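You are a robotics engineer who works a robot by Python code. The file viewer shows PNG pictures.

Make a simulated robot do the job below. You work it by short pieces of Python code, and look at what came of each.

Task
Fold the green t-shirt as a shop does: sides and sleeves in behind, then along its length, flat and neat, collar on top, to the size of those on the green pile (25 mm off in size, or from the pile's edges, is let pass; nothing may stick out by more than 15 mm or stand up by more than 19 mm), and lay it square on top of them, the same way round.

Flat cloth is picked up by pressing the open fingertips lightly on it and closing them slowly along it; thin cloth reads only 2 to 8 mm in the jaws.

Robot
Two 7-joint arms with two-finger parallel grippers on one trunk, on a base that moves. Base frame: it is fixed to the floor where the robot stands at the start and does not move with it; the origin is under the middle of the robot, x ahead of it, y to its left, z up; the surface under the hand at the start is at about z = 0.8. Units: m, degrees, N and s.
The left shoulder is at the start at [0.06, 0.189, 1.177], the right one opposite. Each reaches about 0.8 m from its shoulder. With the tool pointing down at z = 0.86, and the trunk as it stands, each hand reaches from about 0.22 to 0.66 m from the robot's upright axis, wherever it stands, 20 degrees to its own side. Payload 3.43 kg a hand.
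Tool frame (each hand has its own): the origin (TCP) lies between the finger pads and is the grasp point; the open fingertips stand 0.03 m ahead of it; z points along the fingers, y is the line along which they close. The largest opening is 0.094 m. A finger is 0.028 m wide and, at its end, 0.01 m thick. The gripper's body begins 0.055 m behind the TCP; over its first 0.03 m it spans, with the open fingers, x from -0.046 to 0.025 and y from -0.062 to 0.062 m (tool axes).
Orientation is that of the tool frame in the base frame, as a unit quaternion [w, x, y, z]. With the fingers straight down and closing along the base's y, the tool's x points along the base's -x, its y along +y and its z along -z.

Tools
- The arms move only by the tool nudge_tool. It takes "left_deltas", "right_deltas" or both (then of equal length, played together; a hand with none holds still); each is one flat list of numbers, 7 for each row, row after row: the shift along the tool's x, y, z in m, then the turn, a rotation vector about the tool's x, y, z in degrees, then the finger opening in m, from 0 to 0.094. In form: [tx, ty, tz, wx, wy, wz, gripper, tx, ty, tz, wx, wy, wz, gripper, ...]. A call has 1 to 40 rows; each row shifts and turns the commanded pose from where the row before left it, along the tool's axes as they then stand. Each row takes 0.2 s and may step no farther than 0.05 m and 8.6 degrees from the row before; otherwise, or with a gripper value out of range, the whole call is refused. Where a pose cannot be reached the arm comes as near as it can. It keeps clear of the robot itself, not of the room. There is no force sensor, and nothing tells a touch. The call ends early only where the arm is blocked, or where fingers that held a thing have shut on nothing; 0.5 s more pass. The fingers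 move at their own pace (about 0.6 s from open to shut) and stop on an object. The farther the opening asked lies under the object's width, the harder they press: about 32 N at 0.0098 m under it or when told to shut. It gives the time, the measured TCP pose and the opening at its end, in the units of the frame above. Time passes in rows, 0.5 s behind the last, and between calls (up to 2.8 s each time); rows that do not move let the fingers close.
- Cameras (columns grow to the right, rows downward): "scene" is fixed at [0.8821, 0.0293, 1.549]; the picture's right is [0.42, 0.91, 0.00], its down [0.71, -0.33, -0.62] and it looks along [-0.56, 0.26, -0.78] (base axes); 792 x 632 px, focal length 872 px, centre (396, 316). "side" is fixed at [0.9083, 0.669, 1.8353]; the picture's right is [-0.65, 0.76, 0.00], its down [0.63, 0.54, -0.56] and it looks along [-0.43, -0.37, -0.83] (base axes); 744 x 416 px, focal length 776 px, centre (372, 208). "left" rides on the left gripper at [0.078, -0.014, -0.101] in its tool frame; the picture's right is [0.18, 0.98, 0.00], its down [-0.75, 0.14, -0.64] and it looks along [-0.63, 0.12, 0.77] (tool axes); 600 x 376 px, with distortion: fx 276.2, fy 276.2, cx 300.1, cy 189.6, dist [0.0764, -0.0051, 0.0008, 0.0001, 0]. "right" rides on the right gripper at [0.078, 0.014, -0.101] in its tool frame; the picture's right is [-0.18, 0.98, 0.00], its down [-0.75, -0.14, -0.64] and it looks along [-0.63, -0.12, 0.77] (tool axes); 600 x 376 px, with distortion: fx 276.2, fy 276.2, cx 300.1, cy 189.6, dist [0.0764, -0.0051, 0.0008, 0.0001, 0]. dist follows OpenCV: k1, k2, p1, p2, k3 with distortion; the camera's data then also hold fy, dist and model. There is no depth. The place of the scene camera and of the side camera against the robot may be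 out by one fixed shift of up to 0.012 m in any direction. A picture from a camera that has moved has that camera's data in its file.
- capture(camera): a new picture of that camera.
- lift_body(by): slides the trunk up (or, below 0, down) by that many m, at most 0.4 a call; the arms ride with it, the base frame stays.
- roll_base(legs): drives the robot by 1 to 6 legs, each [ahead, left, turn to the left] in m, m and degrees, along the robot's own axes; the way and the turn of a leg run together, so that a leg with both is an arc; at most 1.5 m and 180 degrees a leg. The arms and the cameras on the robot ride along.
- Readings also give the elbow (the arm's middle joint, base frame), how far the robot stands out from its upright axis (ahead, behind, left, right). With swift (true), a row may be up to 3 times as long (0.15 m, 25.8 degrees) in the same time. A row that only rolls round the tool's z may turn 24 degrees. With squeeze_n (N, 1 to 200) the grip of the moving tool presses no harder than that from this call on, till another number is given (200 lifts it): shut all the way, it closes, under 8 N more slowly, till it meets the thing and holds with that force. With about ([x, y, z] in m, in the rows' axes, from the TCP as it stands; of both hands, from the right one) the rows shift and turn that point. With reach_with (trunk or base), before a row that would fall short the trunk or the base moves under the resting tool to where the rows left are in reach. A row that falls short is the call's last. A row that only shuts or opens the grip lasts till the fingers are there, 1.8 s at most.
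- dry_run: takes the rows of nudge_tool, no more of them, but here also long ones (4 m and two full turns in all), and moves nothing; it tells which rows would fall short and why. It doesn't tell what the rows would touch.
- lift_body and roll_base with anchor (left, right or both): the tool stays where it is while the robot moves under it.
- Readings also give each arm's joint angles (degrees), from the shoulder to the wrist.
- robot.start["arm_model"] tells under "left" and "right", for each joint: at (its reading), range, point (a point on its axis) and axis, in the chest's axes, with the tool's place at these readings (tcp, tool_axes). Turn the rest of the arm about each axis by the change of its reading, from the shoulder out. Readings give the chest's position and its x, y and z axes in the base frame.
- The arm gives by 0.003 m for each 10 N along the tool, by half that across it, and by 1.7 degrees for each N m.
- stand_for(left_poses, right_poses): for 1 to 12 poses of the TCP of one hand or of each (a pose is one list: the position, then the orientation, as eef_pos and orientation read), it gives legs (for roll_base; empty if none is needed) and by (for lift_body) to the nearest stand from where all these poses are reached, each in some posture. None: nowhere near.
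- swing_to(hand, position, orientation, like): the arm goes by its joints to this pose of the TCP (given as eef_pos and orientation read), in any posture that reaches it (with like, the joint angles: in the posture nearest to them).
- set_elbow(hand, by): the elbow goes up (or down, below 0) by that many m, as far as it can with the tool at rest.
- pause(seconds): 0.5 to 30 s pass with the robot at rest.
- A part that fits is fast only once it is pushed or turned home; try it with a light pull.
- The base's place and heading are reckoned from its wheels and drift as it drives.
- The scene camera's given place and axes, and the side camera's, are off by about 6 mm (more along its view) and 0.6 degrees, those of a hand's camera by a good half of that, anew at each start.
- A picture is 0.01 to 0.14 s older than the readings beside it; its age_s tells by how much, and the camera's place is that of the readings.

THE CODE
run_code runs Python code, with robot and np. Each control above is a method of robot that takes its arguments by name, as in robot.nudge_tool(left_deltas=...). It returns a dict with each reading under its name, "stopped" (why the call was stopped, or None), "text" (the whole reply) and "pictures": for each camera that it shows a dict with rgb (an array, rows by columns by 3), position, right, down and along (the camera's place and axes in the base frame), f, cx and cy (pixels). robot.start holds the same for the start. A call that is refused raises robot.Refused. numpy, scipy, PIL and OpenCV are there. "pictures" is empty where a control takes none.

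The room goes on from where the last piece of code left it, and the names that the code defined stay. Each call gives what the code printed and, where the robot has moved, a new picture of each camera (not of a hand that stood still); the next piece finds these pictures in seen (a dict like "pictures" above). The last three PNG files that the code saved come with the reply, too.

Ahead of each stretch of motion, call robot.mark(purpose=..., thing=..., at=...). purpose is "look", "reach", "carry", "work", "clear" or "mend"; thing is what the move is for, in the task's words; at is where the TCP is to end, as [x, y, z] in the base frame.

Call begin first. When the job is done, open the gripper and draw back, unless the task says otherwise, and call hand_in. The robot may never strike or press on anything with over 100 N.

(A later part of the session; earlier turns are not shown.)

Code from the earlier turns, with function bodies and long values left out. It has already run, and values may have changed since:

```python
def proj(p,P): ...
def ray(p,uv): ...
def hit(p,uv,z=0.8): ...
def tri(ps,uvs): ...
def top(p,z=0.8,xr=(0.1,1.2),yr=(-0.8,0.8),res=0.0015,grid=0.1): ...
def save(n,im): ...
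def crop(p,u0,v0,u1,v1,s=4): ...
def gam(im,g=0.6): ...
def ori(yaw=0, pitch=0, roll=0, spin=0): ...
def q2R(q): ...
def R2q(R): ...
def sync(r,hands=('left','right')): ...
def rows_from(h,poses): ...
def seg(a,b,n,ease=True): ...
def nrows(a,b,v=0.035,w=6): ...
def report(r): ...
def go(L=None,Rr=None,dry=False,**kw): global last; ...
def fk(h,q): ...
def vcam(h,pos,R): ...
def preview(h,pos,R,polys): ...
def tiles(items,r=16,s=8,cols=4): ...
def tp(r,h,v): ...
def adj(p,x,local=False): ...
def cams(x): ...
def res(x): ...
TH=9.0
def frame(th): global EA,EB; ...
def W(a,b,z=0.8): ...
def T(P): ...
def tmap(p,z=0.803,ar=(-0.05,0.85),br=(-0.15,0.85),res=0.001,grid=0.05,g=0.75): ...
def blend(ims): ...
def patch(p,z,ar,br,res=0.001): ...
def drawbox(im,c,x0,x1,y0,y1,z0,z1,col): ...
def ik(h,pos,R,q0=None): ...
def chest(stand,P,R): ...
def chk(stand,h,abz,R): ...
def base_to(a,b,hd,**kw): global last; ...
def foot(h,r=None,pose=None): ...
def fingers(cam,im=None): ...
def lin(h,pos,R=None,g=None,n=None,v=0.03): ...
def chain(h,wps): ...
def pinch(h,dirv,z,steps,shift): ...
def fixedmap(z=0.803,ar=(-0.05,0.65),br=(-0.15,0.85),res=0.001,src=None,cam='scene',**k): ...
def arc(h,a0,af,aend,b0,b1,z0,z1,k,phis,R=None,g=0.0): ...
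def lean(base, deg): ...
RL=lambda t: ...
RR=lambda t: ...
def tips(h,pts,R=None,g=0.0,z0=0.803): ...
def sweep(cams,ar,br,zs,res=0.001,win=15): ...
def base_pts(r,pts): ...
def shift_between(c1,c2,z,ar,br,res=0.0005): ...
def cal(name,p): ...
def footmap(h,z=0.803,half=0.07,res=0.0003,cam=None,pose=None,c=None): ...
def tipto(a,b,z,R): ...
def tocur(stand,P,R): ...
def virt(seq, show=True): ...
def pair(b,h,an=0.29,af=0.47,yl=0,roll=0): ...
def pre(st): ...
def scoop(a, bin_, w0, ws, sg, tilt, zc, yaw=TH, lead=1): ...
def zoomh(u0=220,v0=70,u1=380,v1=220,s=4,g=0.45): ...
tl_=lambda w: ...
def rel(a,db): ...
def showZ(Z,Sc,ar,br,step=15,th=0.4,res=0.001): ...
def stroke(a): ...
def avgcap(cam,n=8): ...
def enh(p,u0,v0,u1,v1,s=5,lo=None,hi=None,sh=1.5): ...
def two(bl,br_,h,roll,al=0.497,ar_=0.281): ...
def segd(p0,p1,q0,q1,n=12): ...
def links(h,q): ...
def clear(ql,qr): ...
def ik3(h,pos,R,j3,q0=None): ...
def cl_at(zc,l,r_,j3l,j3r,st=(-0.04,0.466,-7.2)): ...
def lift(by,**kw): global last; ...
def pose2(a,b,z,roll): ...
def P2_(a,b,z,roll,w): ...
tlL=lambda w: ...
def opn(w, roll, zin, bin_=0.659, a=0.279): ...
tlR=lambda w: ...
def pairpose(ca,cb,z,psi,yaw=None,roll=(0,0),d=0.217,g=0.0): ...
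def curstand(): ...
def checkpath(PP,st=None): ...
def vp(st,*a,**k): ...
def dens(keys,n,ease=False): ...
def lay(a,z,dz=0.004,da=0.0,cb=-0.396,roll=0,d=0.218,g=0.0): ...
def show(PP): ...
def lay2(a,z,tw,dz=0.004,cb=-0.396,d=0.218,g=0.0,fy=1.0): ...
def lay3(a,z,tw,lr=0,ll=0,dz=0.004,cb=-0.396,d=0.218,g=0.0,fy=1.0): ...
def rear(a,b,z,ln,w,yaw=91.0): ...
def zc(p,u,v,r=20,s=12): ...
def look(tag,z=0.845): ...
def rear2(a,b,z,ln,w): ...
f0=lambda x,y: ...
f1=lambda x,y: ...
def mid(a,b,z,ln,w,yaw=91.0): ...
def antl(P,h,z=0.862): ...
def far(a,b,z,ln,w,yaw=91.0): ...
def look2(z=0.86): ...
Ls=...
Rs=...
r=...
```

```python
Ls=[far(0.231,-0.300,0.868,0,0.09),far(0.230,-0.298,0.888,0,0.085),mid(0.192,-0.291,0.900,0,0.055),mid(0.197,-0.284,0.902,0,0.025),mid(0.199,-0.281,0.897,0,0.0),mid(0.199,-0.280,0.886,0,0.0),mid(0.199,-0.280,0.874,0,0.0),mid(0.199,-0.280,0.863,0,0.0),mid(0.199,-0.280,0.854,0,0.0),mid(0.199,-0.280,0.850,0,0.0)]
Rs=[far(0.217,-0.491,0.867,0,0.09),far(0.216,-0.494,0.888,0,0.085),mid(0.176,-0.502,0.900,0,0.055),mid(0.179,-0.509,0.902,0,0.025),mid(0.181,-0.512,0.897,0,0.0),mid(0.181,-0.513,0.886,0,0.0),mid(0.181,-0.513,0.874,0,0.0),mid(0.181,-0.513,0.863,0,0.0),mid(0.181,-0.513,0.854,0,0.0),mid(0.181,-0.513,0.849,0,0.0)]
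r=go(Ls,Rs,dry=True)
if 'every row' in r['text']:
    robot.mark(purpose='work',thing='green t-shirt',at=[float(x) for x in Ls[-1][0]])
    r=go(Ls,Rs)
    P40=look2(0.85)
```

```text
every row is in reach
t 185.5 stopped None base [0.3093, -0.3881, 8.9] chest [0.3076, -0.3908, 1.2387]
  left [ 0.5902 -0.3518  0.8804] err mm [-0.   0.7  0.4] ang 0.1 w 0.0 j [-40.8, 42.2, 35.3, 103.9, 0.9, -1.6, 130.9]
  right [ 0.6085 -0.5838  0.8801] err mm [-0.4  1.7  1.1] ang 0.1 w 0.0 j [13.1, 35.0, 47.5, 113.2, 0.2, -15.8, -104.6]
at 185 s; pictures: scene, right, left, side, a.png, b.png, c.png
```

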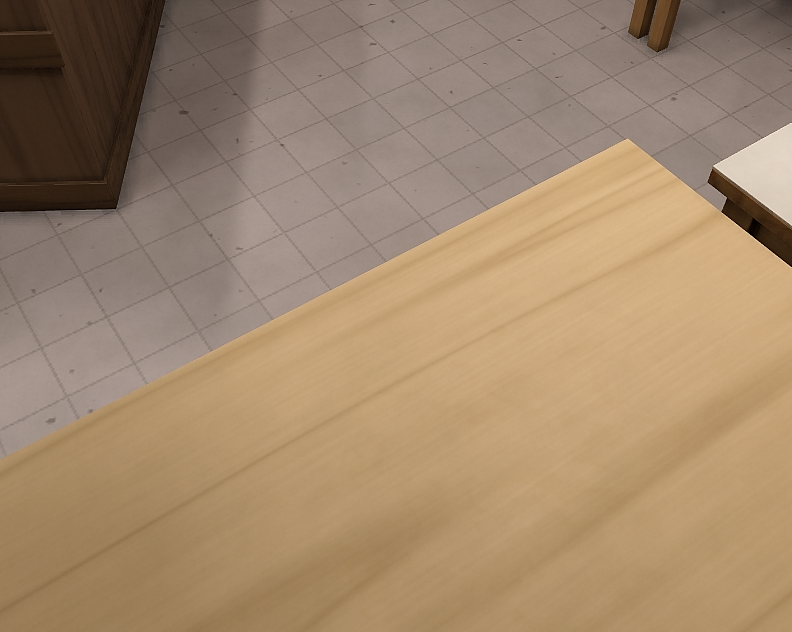

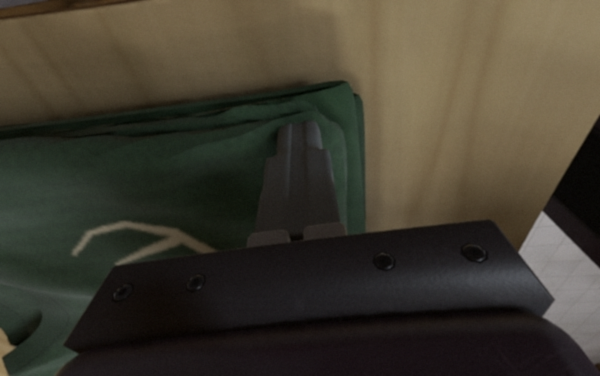

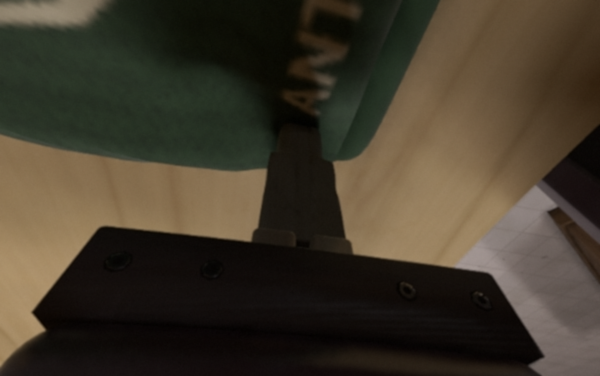

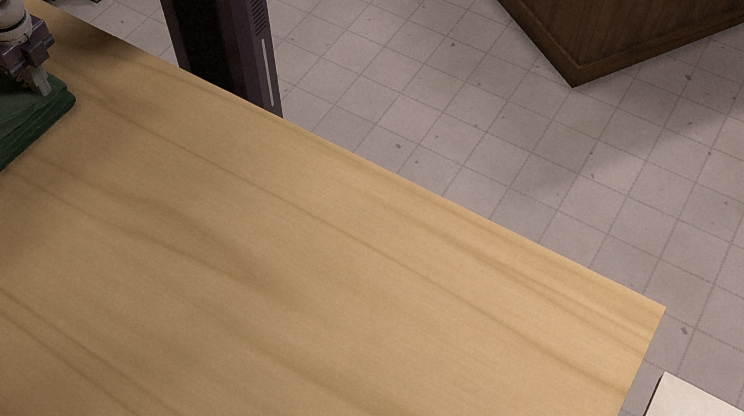

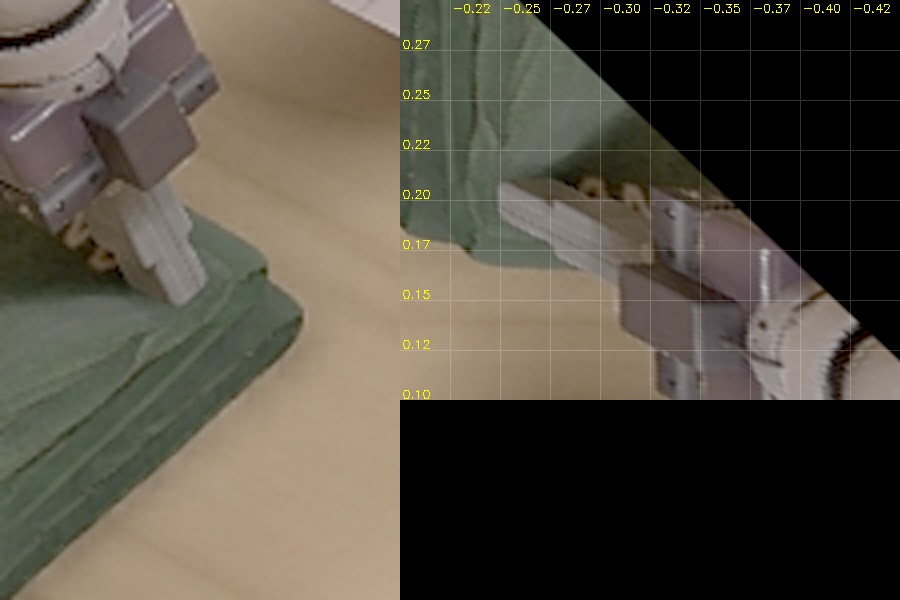

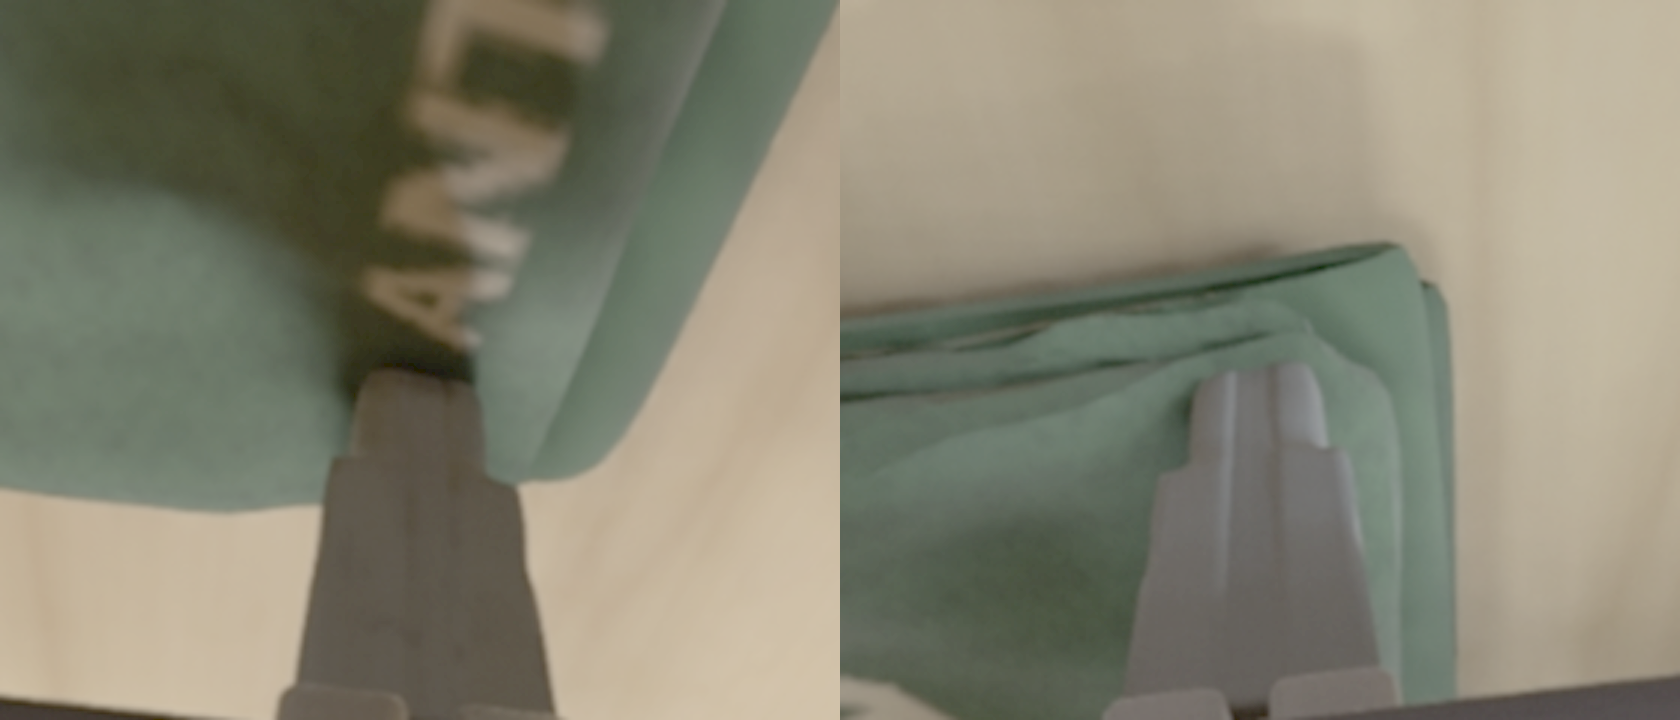

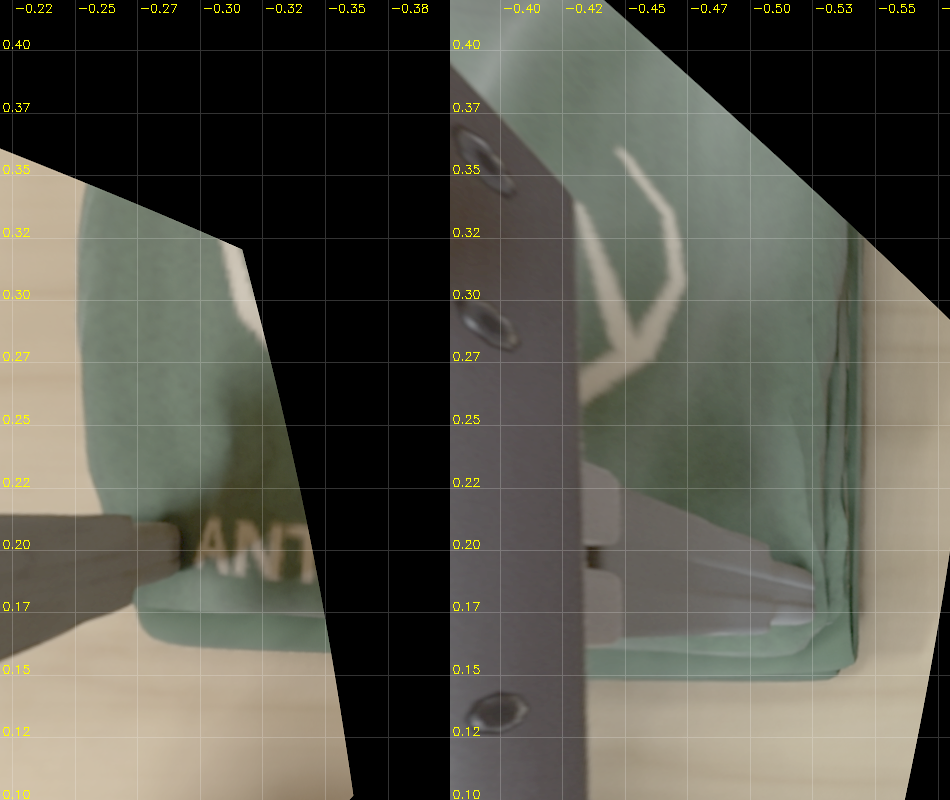

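```python
Ls=[mid(0.196,-0.280,0.8485,0,0.0),mid(0.191,-0.280,0.848,0,0.0),mid(0.186,-0.280,0.8475,0,0.0),mid(0.182,-0.280,0.847,0,0.0),mid(0.181,-0.280,0.8465,0,0.0),mid(0.181,-0.280,0.8465,0,0.0),mid(0.181,-0.280,0.8465,0,0.0)]
Rs=[mid(0.179,-0.513,0.848,0,0.0),mid(0.175,-0.513,0.8475,0,0.0),mid(0.171,-0.513,0.847,0,0.0),mid(0.168,-0.513,0.847,0,0.0),mid(0.167,-0.513,0.8465,0,0.0),mid(0.167,-0.513,0.8465,0,0.0),mid(0.167,-0.513,0.8465,0,0.0)]
robot.mark(purpose='work',thing='green t-shirt',at=[float(x) for x in Ls[-1][0]])
r=go(Ls,Rs)
P41=look2(0.85)
```

```text
t 186.9 stopped None base [0.3093, -0.3881, 8.9] chest [0.3079, -0.3903, 1.2386]
  left [ 0.5738 -0.3542  0.8769] err mm [1.3 1.2 0.4] ang 0.4 w 0.0 j [-43.0, 41.6, 37.0, 105.4, 0.8, -4.5, 133.3]
  right [ 0.5965 -0.5852  0.8786] err mm [1.4 2.5 2.1] ang 0.4 w 0.0 j [14.1, 34.6, 49.2, 114.4, -0.1, -18.7, -105.1]
at 187 s; pictures: scene, right, left, side, a.png, b.png, c.png
```

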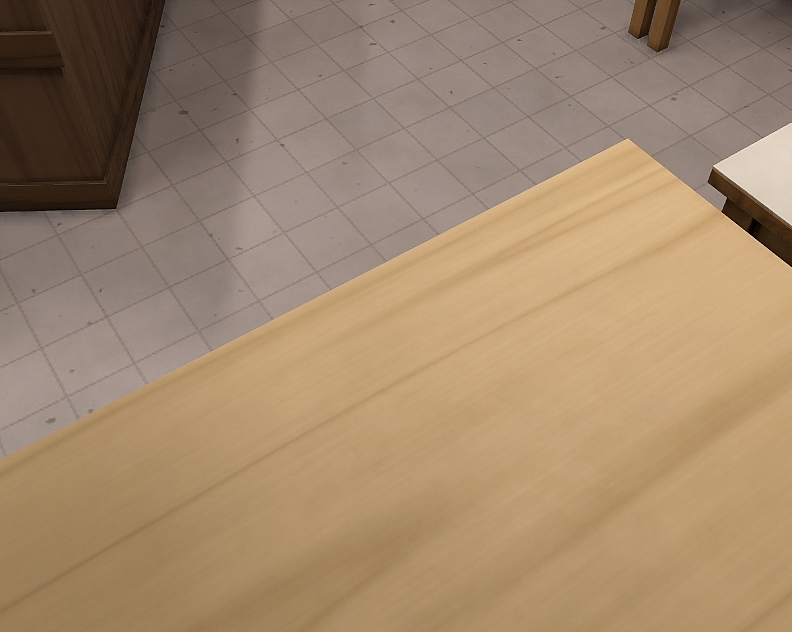

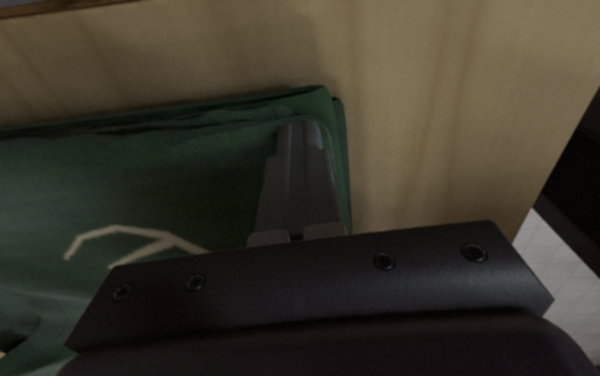

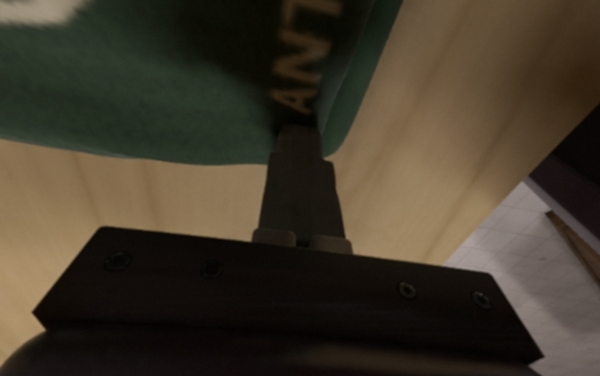

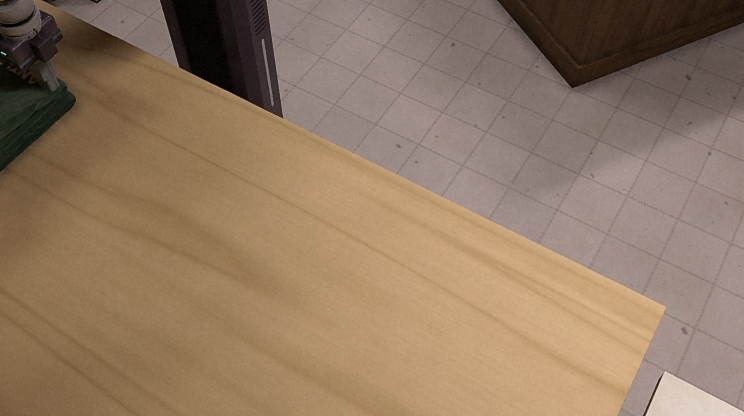

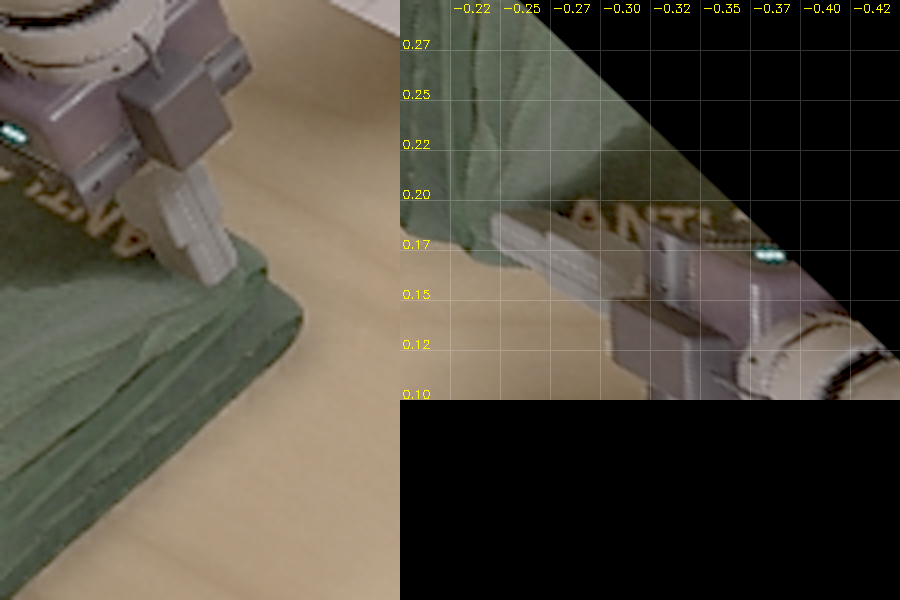

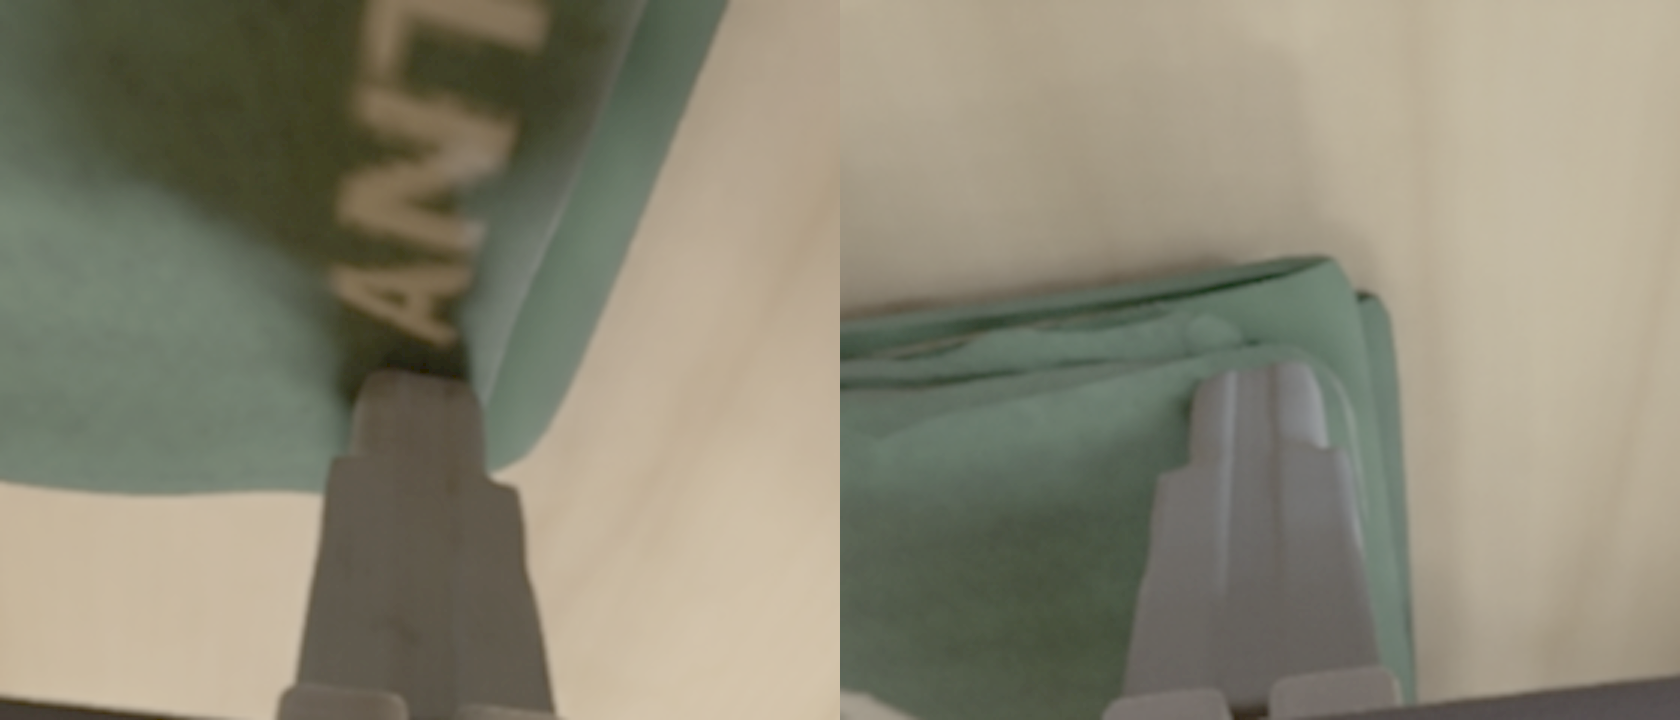

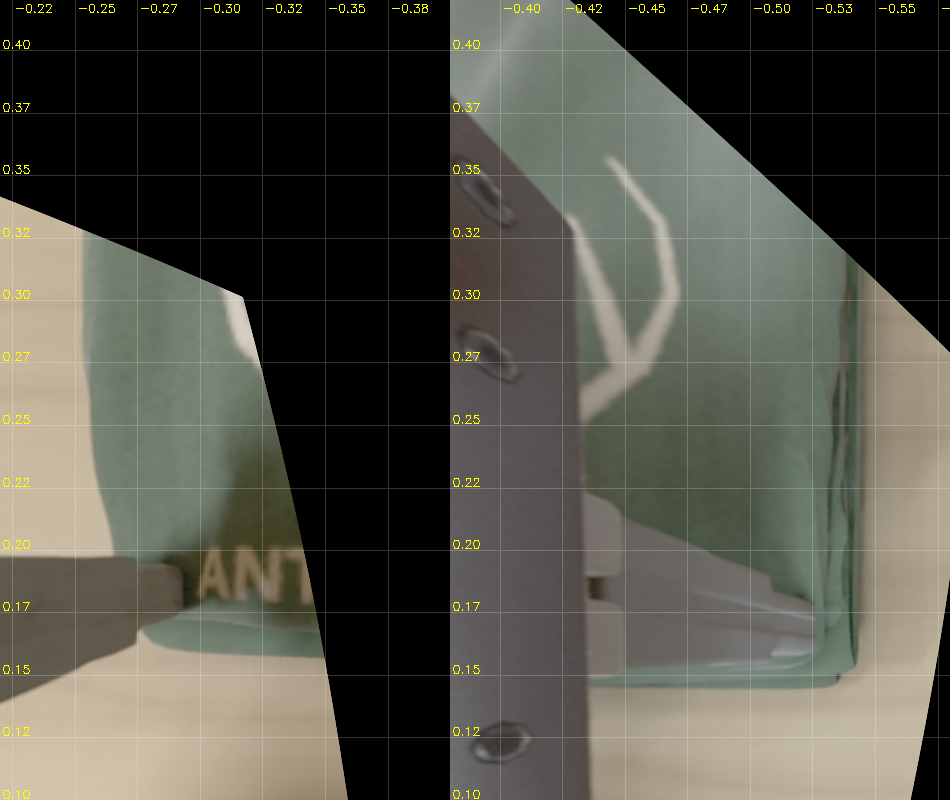

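```python
Ls=[mid(0.181,-0.280,0.8435,0,0.0),mid(0.181,-0.280,0.8425,0,0.0),mid(0.181,-0.280,0.8425,0,0.0),mid(0.181,-0.280,0.850,0,0.0),mid(0.182,-0.281,0.868,0,0.0),mid(0.184,-0.283,0.890,0,0.0),mid(0.187,-0.286,0.905,0,0.0)]
Rs=[mid(0.167,-0.513,0.8465,0,0.0)]*3+[mid(0.167,-0.513,0.853,0,0.0),mid(0.168,-0.512,0.869,0,0.0),mid(0.171,-0.510,0.890,0,0.0),mid(0.175,-0.507,0.905,0,0.0)]
r=go(Ls,Rs)
P42=look2(0.86)
```

```text
t 189.0 stopped None base [0.3093, -0.3881, 8.9] chest [0.3079, -0.3909, 1.2371]
  left [ 0.5794 -0.3591  0.9347] err mm [ 0.1  1.2 -0.3] ang 0.2 w 0.0 j [-43.1, 29.0, 37.7, 108.9, 0.8, 4.2, 133.3]
  right [ 0.6015 -0.5775  0.9348] err mm [-0.6  3.  -0.2] ang 0.2 w 0.0 j [11.5, 24.1, 42.8, 124.4, 0.7, -11.4, -103.4]
at 189 s; pictures: scene, right, left, side, a.png, b.png, c.png
```

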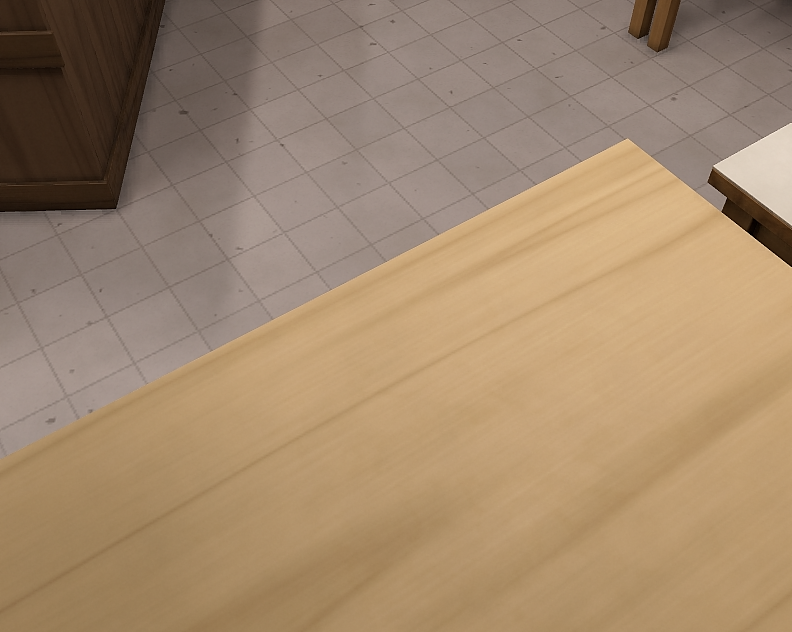

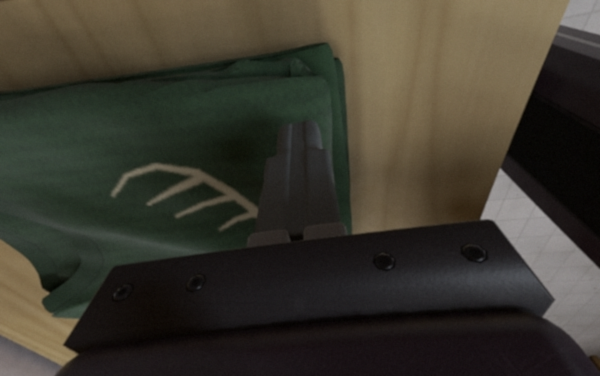

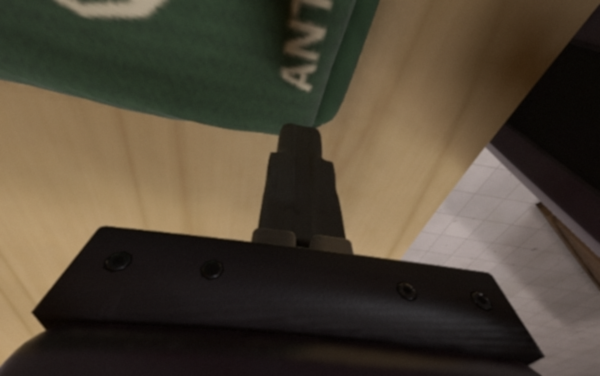

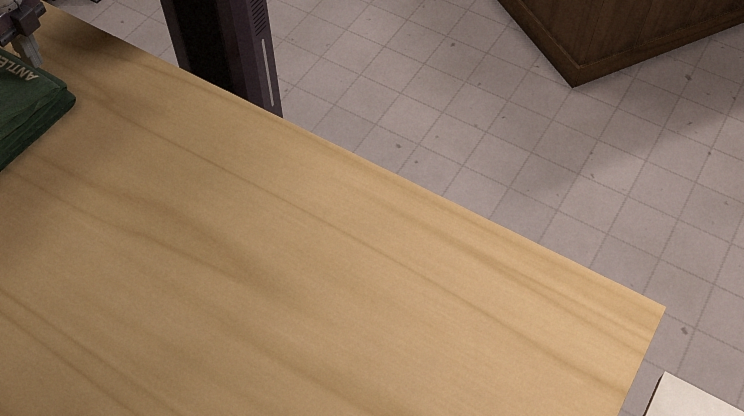

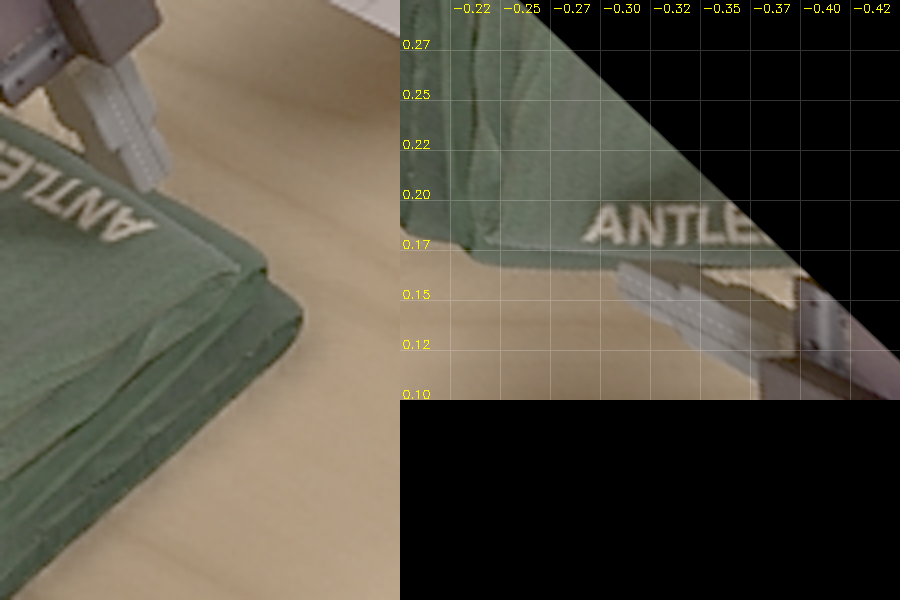

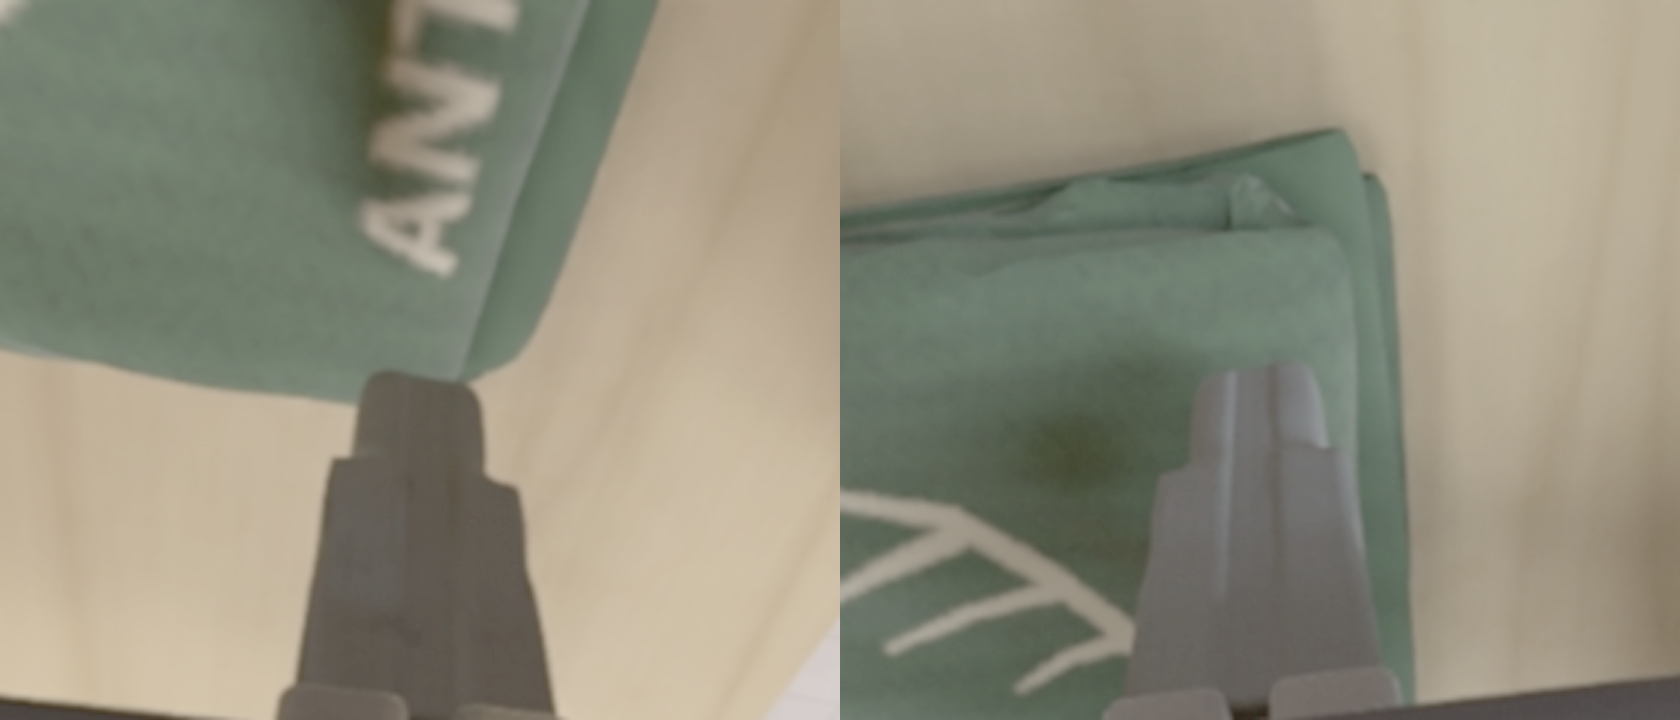

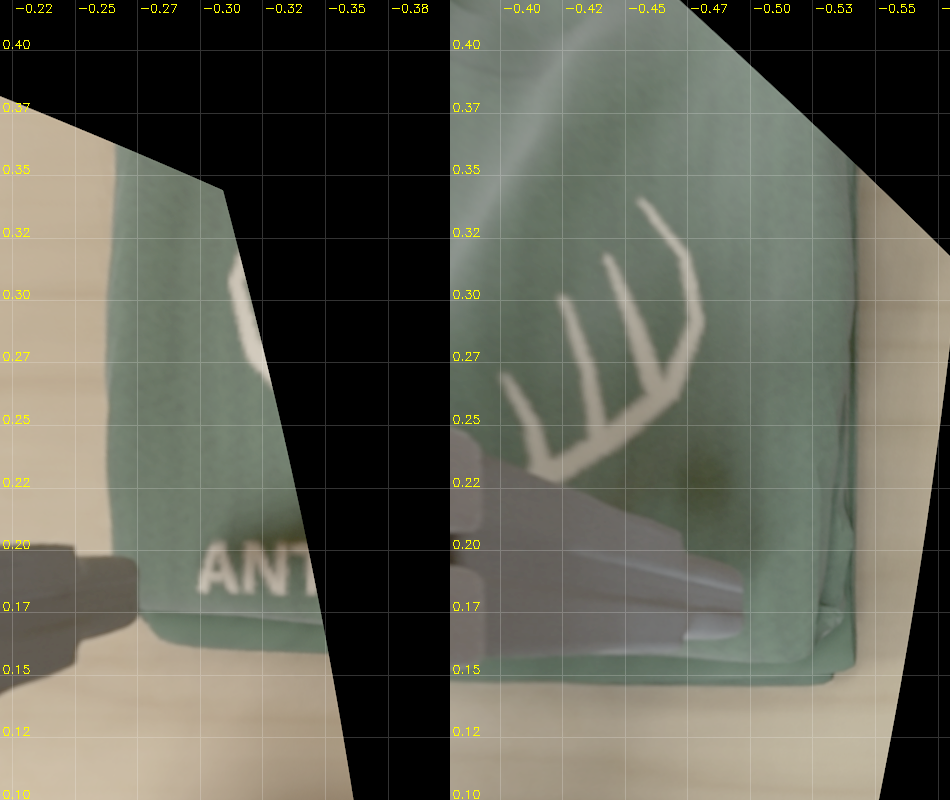

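```python
Ls=[mid(0.196,-0.288,0.922,0,0.02),mid(0.215,-0.291,0.950,0,0.05),mid(0.245,-0.295,0.980,0,0.08),mid(0.280,-0.299,1.002,0,0.094),mid(0.305,-0.302,1.014,0,0.094),mid(0.315,-0.303,1.018,0,0.094)]
Rs=[mid(0.185,-0.506,0.922,0,0.02),mid(0.206,-0.504,0.950,0,0.05),mid(0.238,-0.502,0.980,0,0.08),mid(0.275,-0.500,1.002,0,0.094),mid(0.303,-0.499,1.014,0,0.094),mid(0.315,-0.498,1.018,0,0.094)]
robot.mark(purpose='clear',thing='green t-shirt',at=[float(x) for x in Rs[-1][0]])
r=go(Ls,Rs)
P43={c:avgcap(c,16) for c in ['side','left','right']}
save('a',tmap(P43['right'],0.858,(0.10,0.55),(-0.58,-0.20),0.0004,0.025,0.5))
save('b',tmap(P43['left'],0.858,(0.10,0.55),(-0.42,-0.20),0.0004,0.025,0.5))
save('c',enh(P43['right'],100,0,480,250,4,sh=1.0))
```

```text
t 191.5 stopped None base [0.3093, -0.3881, 8.9] chest [0.3083, -0.3905, 1.2371]
  left [ 0.7087 -0.3549  1.0482] err mm [0.3 2.2 0.2] ang 0.4 w 0.094 j [-32.2, 28.1, 21.3, 95.0, 0.6, 35.4, 122.6]
  right [ 0.7379 -0.5472  1.0475] err mm [-1.   2.5 -0.5] ang 0.2 w 0.094 j [5.3, 20.8, 21.6, 110.8, -0.5, 26.7, -96.1]
at 192 s; pictures: scene, right, left, side, a.png, b.png, c.png
```

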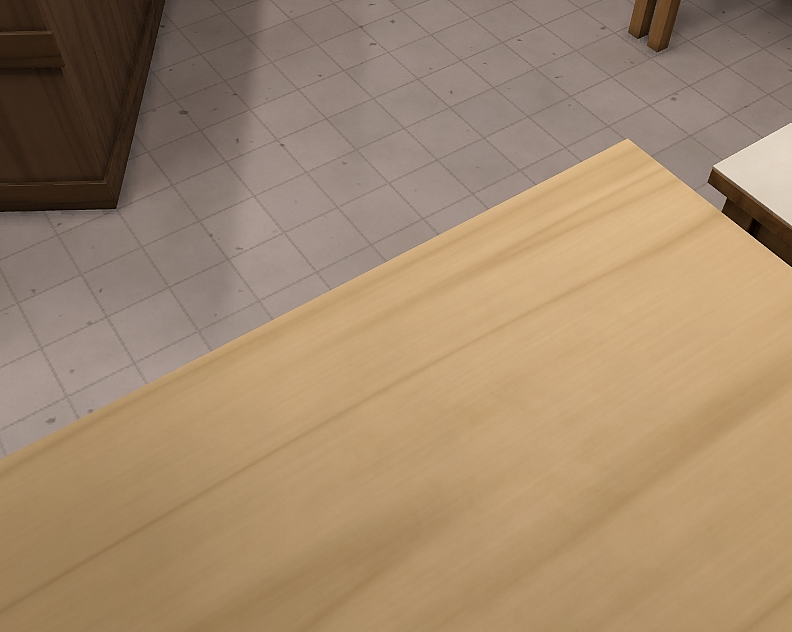

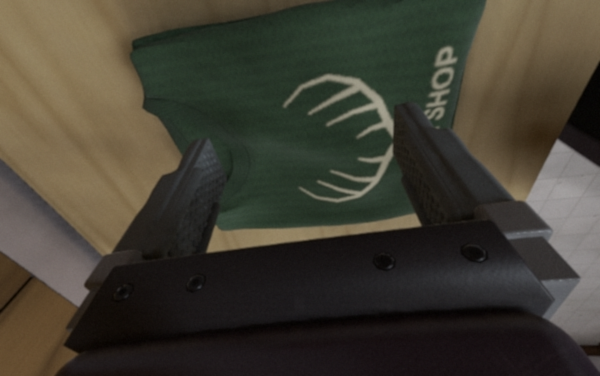

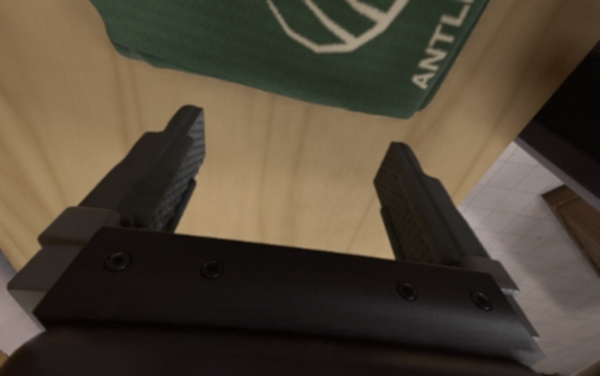

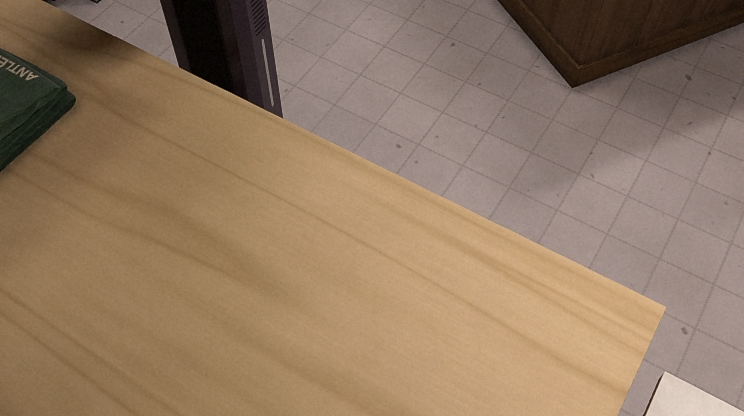

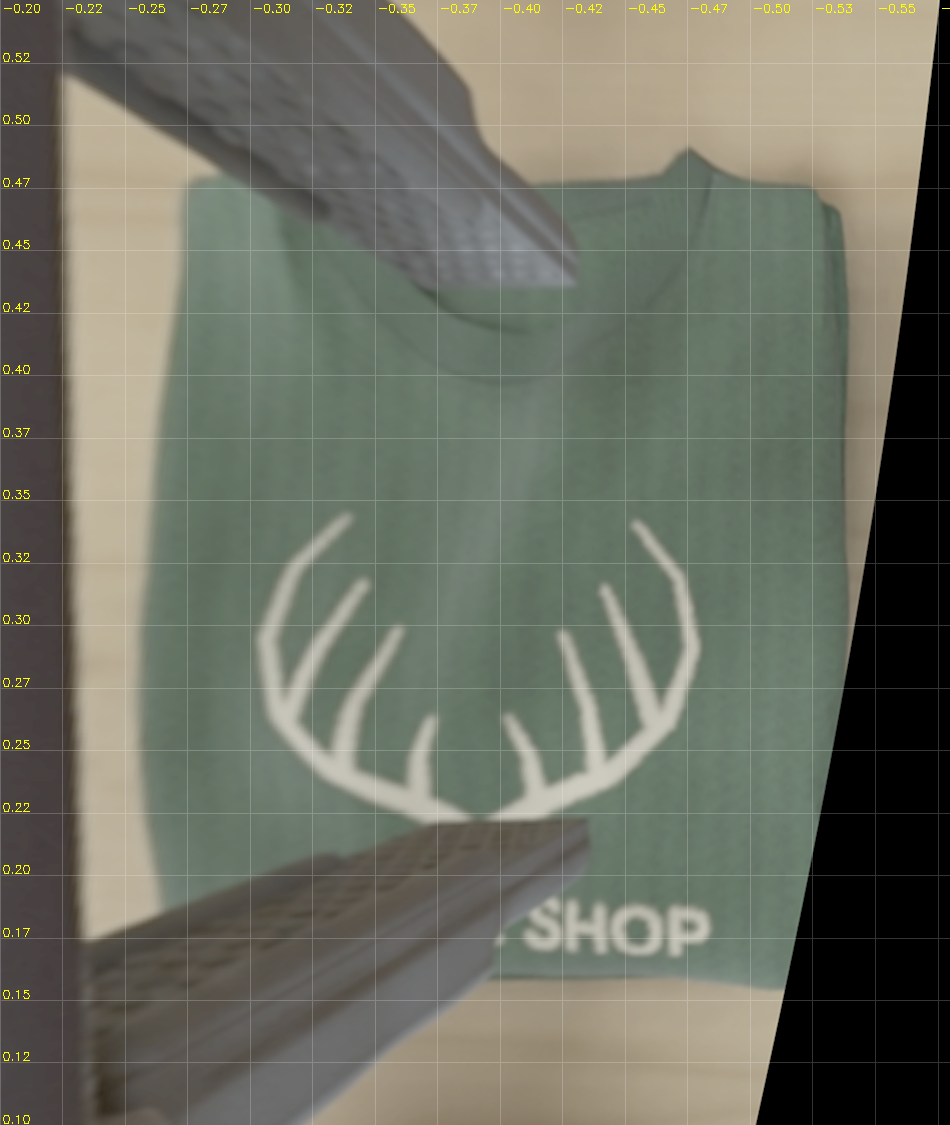

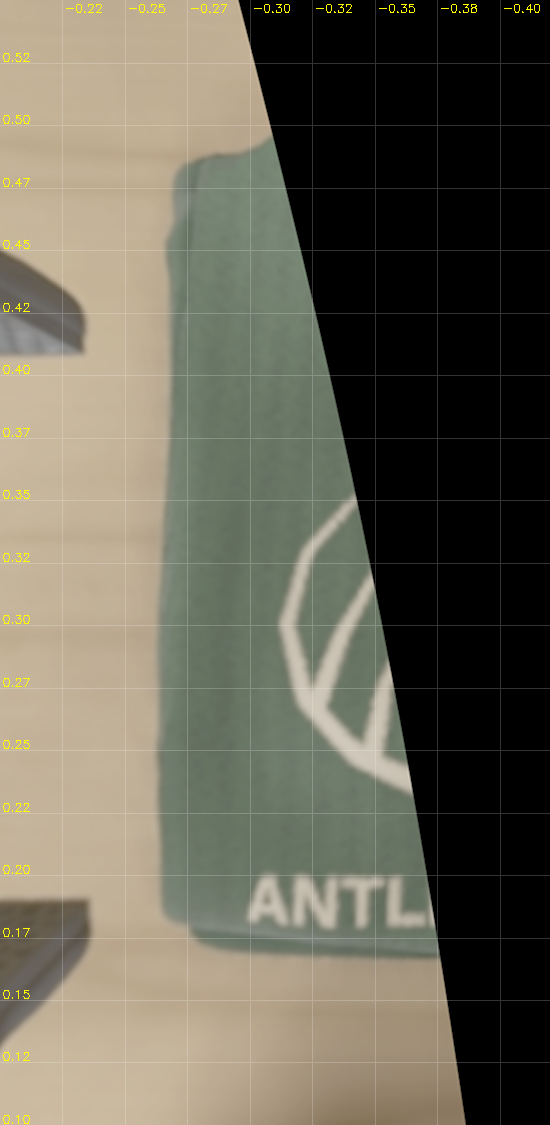

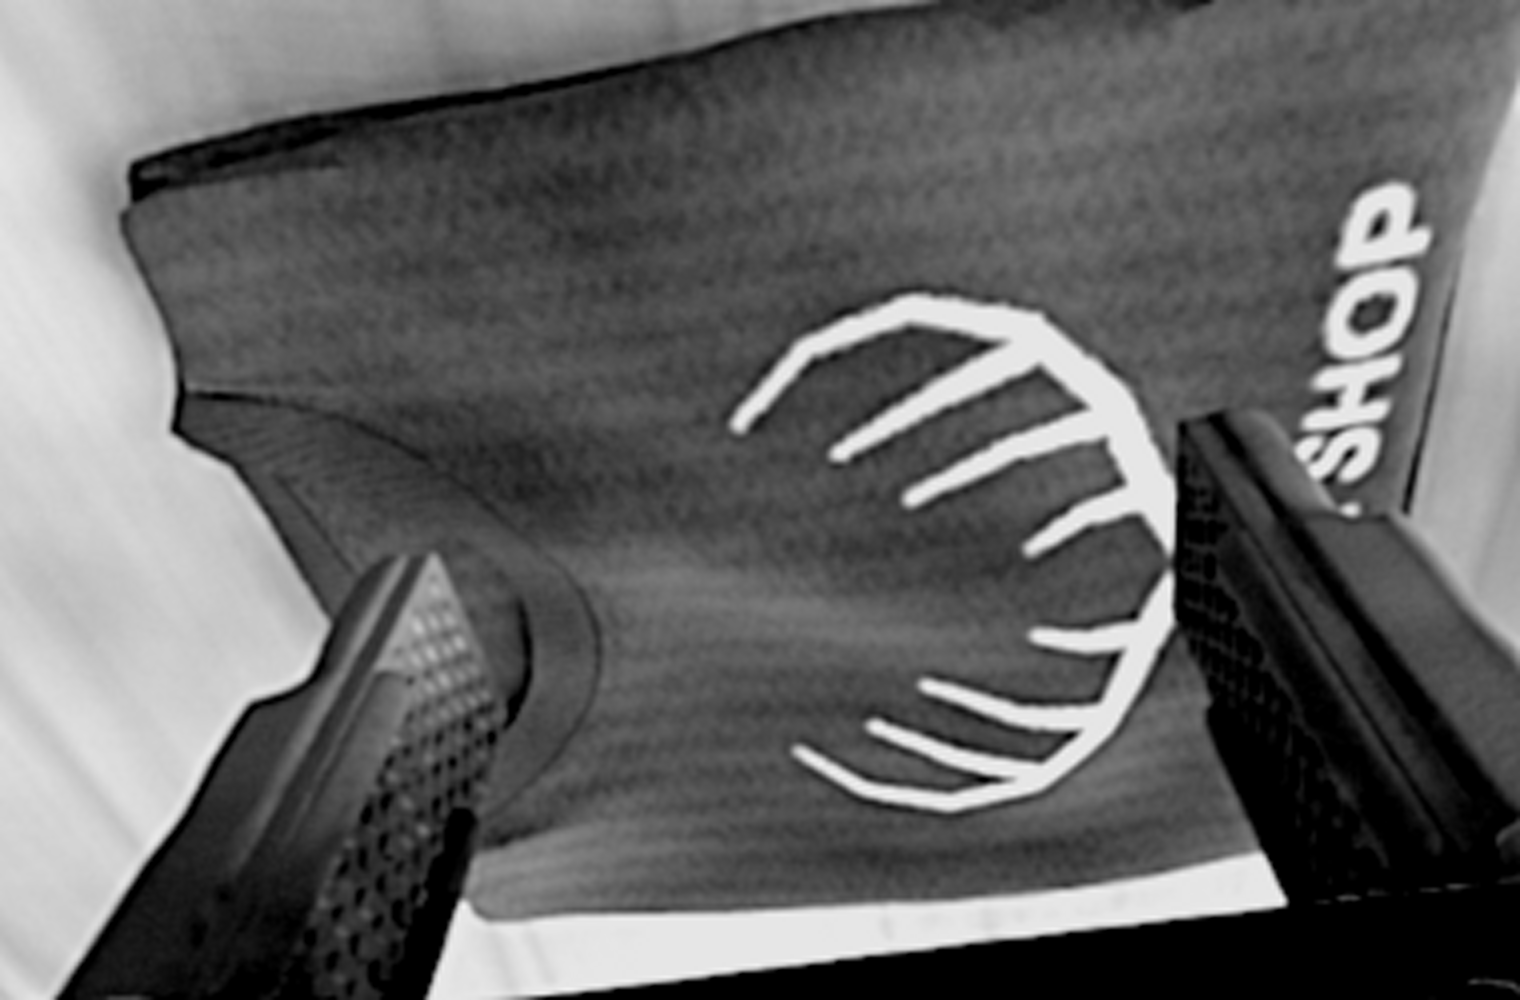

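```python
ar=(0.14,0.52); br=(-0.55,-0.25)
Z,Sc=sweep([P42['right'],P43['right']],ar,br,np.arange(0.825,0.895,0.001),win=15); showZ(Z,Sc,ar,br,15,0.45)
ar=(0.14,0.52); br=(-0.38,-0.25)
Z,Sc=sweep([P42['left'],P43['left']],ar,br,np.arange(0.825,0.895,0.001),win=15); showZ(Z,Sc,ar,br,15,0.45)
Z,Sc=sweep([P43['right'],P43['left']],ar,br,np.arange(0.825,0.895,0.001),win=15); showZ(Z,Sc,ar,br,15,0.45)
save('a',gam(crop(P42['right'],0,190,150,340,7),0.45))
save('b',tmap(P42['right'],0.858,(0.10,0.55),(-0.58,-0.20),0.0004,0.025,0.5))
save('c',gam(crop(P43['side'],0,20,100,180,7),0.45))
```

```text
b: -250 -265 -280 -295 -310 -325 -340 -355 -370 -385 -400 -415 -430 -445 -460 -475 -490 -505 -520 -535
0.520    .    .    .    .   29    .    .    .   60    .    .    .    .    .    .    .    .    .    .    .
0.505    .    .    .    .   29   47    .    .   61    .    .    .    .    .    .    .    .    .    .    .
0.490    .    .    .    .    .    .    .   55   87    .    .    .    .    .    .    .    .    .    .    .
0.475   81    .    .    .    .    .    .    .   27   88    .    .    .    .    .    .    .    .    .    .
0.460   81    .    .    .   68   73   86    .    .    .   90    .    .    .    .    .    .    .    .    .
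0.445   79    .    .    .    .    .    .    .   67    .    .   83   83    .    .    .    .    .    .    .
0.430   79    .    .    .    .   58   61    .   55    .    .    .   83    .    .    .    .    .    .    .
0.415   81    .    .    .    .   25    .   72    .   55    .   50   50    .    .    .    .    .    .    .
0.400   80    .    .    .    .   25    .    .   53   54   54   55    .   59   58   47    .    .    .    .
0.385   80    .    .    .    .   25    .    .    .    .   53   57    .   61   55   51    .    .    .    .
0.370   83    .    .    .    .    .    .    .    .    .    .   61   64   61   55   55   55    .    .   25
0.355   83    .    .    .    .    .    .   48    .    .    .   63   65   61    .   56   55   59    .    .
0.340   83    .    .    .    .    .    .    .    .    .   63   66   65    .   59    .   58   58   65    .
0.325   83   84   86    .    .    .    .    .    .   64   67   65    .    .   61   62    .   62   65    .
0.310   83   84    .    .    .    .    .    .    .   67   70   67   25   61   45   55    .   60   64    .
0.295   83   84   87    .    .    .    .    .    .   68   69   43   26   47   71   58    .   62   61    .
0.280   82   83    .    .    .    .    .    .    .    .    .   45   56   51   59   60    .   60   65   63
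0.265   82   83    .    .    .    .    .    .    .    .    .   68   57   63   62   61    .   60    .   53
0.250   81   83   78    .    .    .    .   47    .    .   50   60   61   64   63    .    .   64   67   50
0.235   81   82   83    .    .    .    .   44    .    .    .   60   62   64    .    .    .   64   67    .
0.220   81   83   85    .    .    .    .    .    .    .    .    .    .    .    .    .    .   65   51    .
0.205   79   82    .    .    .    .    .    .    .    .    .    .    .    .    .    .    .   65   47    .
0.190   79   80    .    .    .    .    .    .    .    .    .    .    .    .    .    .    .    .   36    .
0.175    .    .    .    .    .    .    .    .    .    .    .    .    .    .    .    .    .    .   30    .
0.160   79    .    .    .    .    .    .    .    .    .    .    .    .   33    .    .    .    .    .    .
0.145   79    .    .    .    .    .    .    .    .   33   33   31   30   30   29   30   33    .    .    .
   b: -250 -265 -280 -295 -310 -325 -340 -355 -370
0.520    .    .    .    .    .    .    .    .    .
0.505    .    .    .    .    .    .    .    .    .
0.490    .    .    .    .    .    .    .    .    .
0.475    .    .    .    .    .    .    .    .    .
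0.460    .    .    .    .    .    .    .    .    .
0.445    .    .    .    .    .    .    .    .    .
0.430    .    .    .    .    .    .    .    .    .
0.415    .    .    .    .    .    .    .    .    .
0.400    .    .    .    .    .    .    .    .    .
0.385    .    .    .    .    .    .    .    .    .
0.370   25    .    .    .    .    .    .    .    .
0.355   28    .    .    .    .    .    .    .    .
0.340   31   60    .    .    .    .    .    .    .
0.325   33   62   65    .    .    .    .    .    .
0.310   31   65   72   73    .    .    .    .    .
0.295   37   68   73   74   61   72    .    .    .
0.280   37   67   75   72    .   71    .    .    .
0.265   27   66   74   71    .    .    .    .    .
0.250   25   65   71   67   67    .    .    .    .
0.235   55   66   78   65   65    .    .    .    .
0.220   52   64   77   65    .    .    .    .    .
0.205   50   62    .    .   66   65    .    .    .
0.190    .    .    .    .   64   64   64    .    .
0.175    .    .    .    .    .    .   33    .    .
0.160   51   29   33   33   33   33    .    .    .
0.145   78    .   27   27   28   28   29    .    .
   b: -250 -265 -280 -295 -310 -325 -340 -355 -370
0.520    .   80    .    .    .    .    .    .    .
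0.505   65    .    .    .    .    .    .    .    .
0.490    .    .    .    .    .    .    .    .    .
0.475    .   52    .    .    .    .    .    .    .
0.460   47   51    .    .    .    .    .    .    .
0.445   49   51    .    .    .   68    .    .    .
0.430    .   55    .    .    .   68    .    .    .
0.415    .   58    .   44    .   57    .    .    .
0.400    .   61   63   43   63   60    .    .    .
0.385    .   63   65   43   42    .    .    .    .
0.370   27   65   66   44   42    .    .    .    .
0.355   31   65   67   44   64    .    .    .    .
0.340   33   66   67   68    .   55    .    .    .
0.325   37   66   68   68    .   60    .    .    .
0.310   38   67   69   70   65   65   63    .    .
0.295   38   68   70   71    .   70   67    .    .
0.280   40   69   71   72    .   73   70    .    .
0.265   41   70   71   71    .   34   83   74    .
0.250    .   68   70   70    .    .   84   90    .
0.235    .   67   68   67    .    .    .    .    .
0.220   32   65    .    .    .    .    .    .    .
0.205   33   62    .    .    .    .    .    .    .
0.190   58    .    .    .    .    .    .    .    .
0.175    .    .    .    .    .    .    .    .    .
0.160    .    .    .    .    .    .    .    .    .
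0.145    .    .    .    .   77    .    .    .    .
at 192 s; pictures: a.png, b.png, c.png
```

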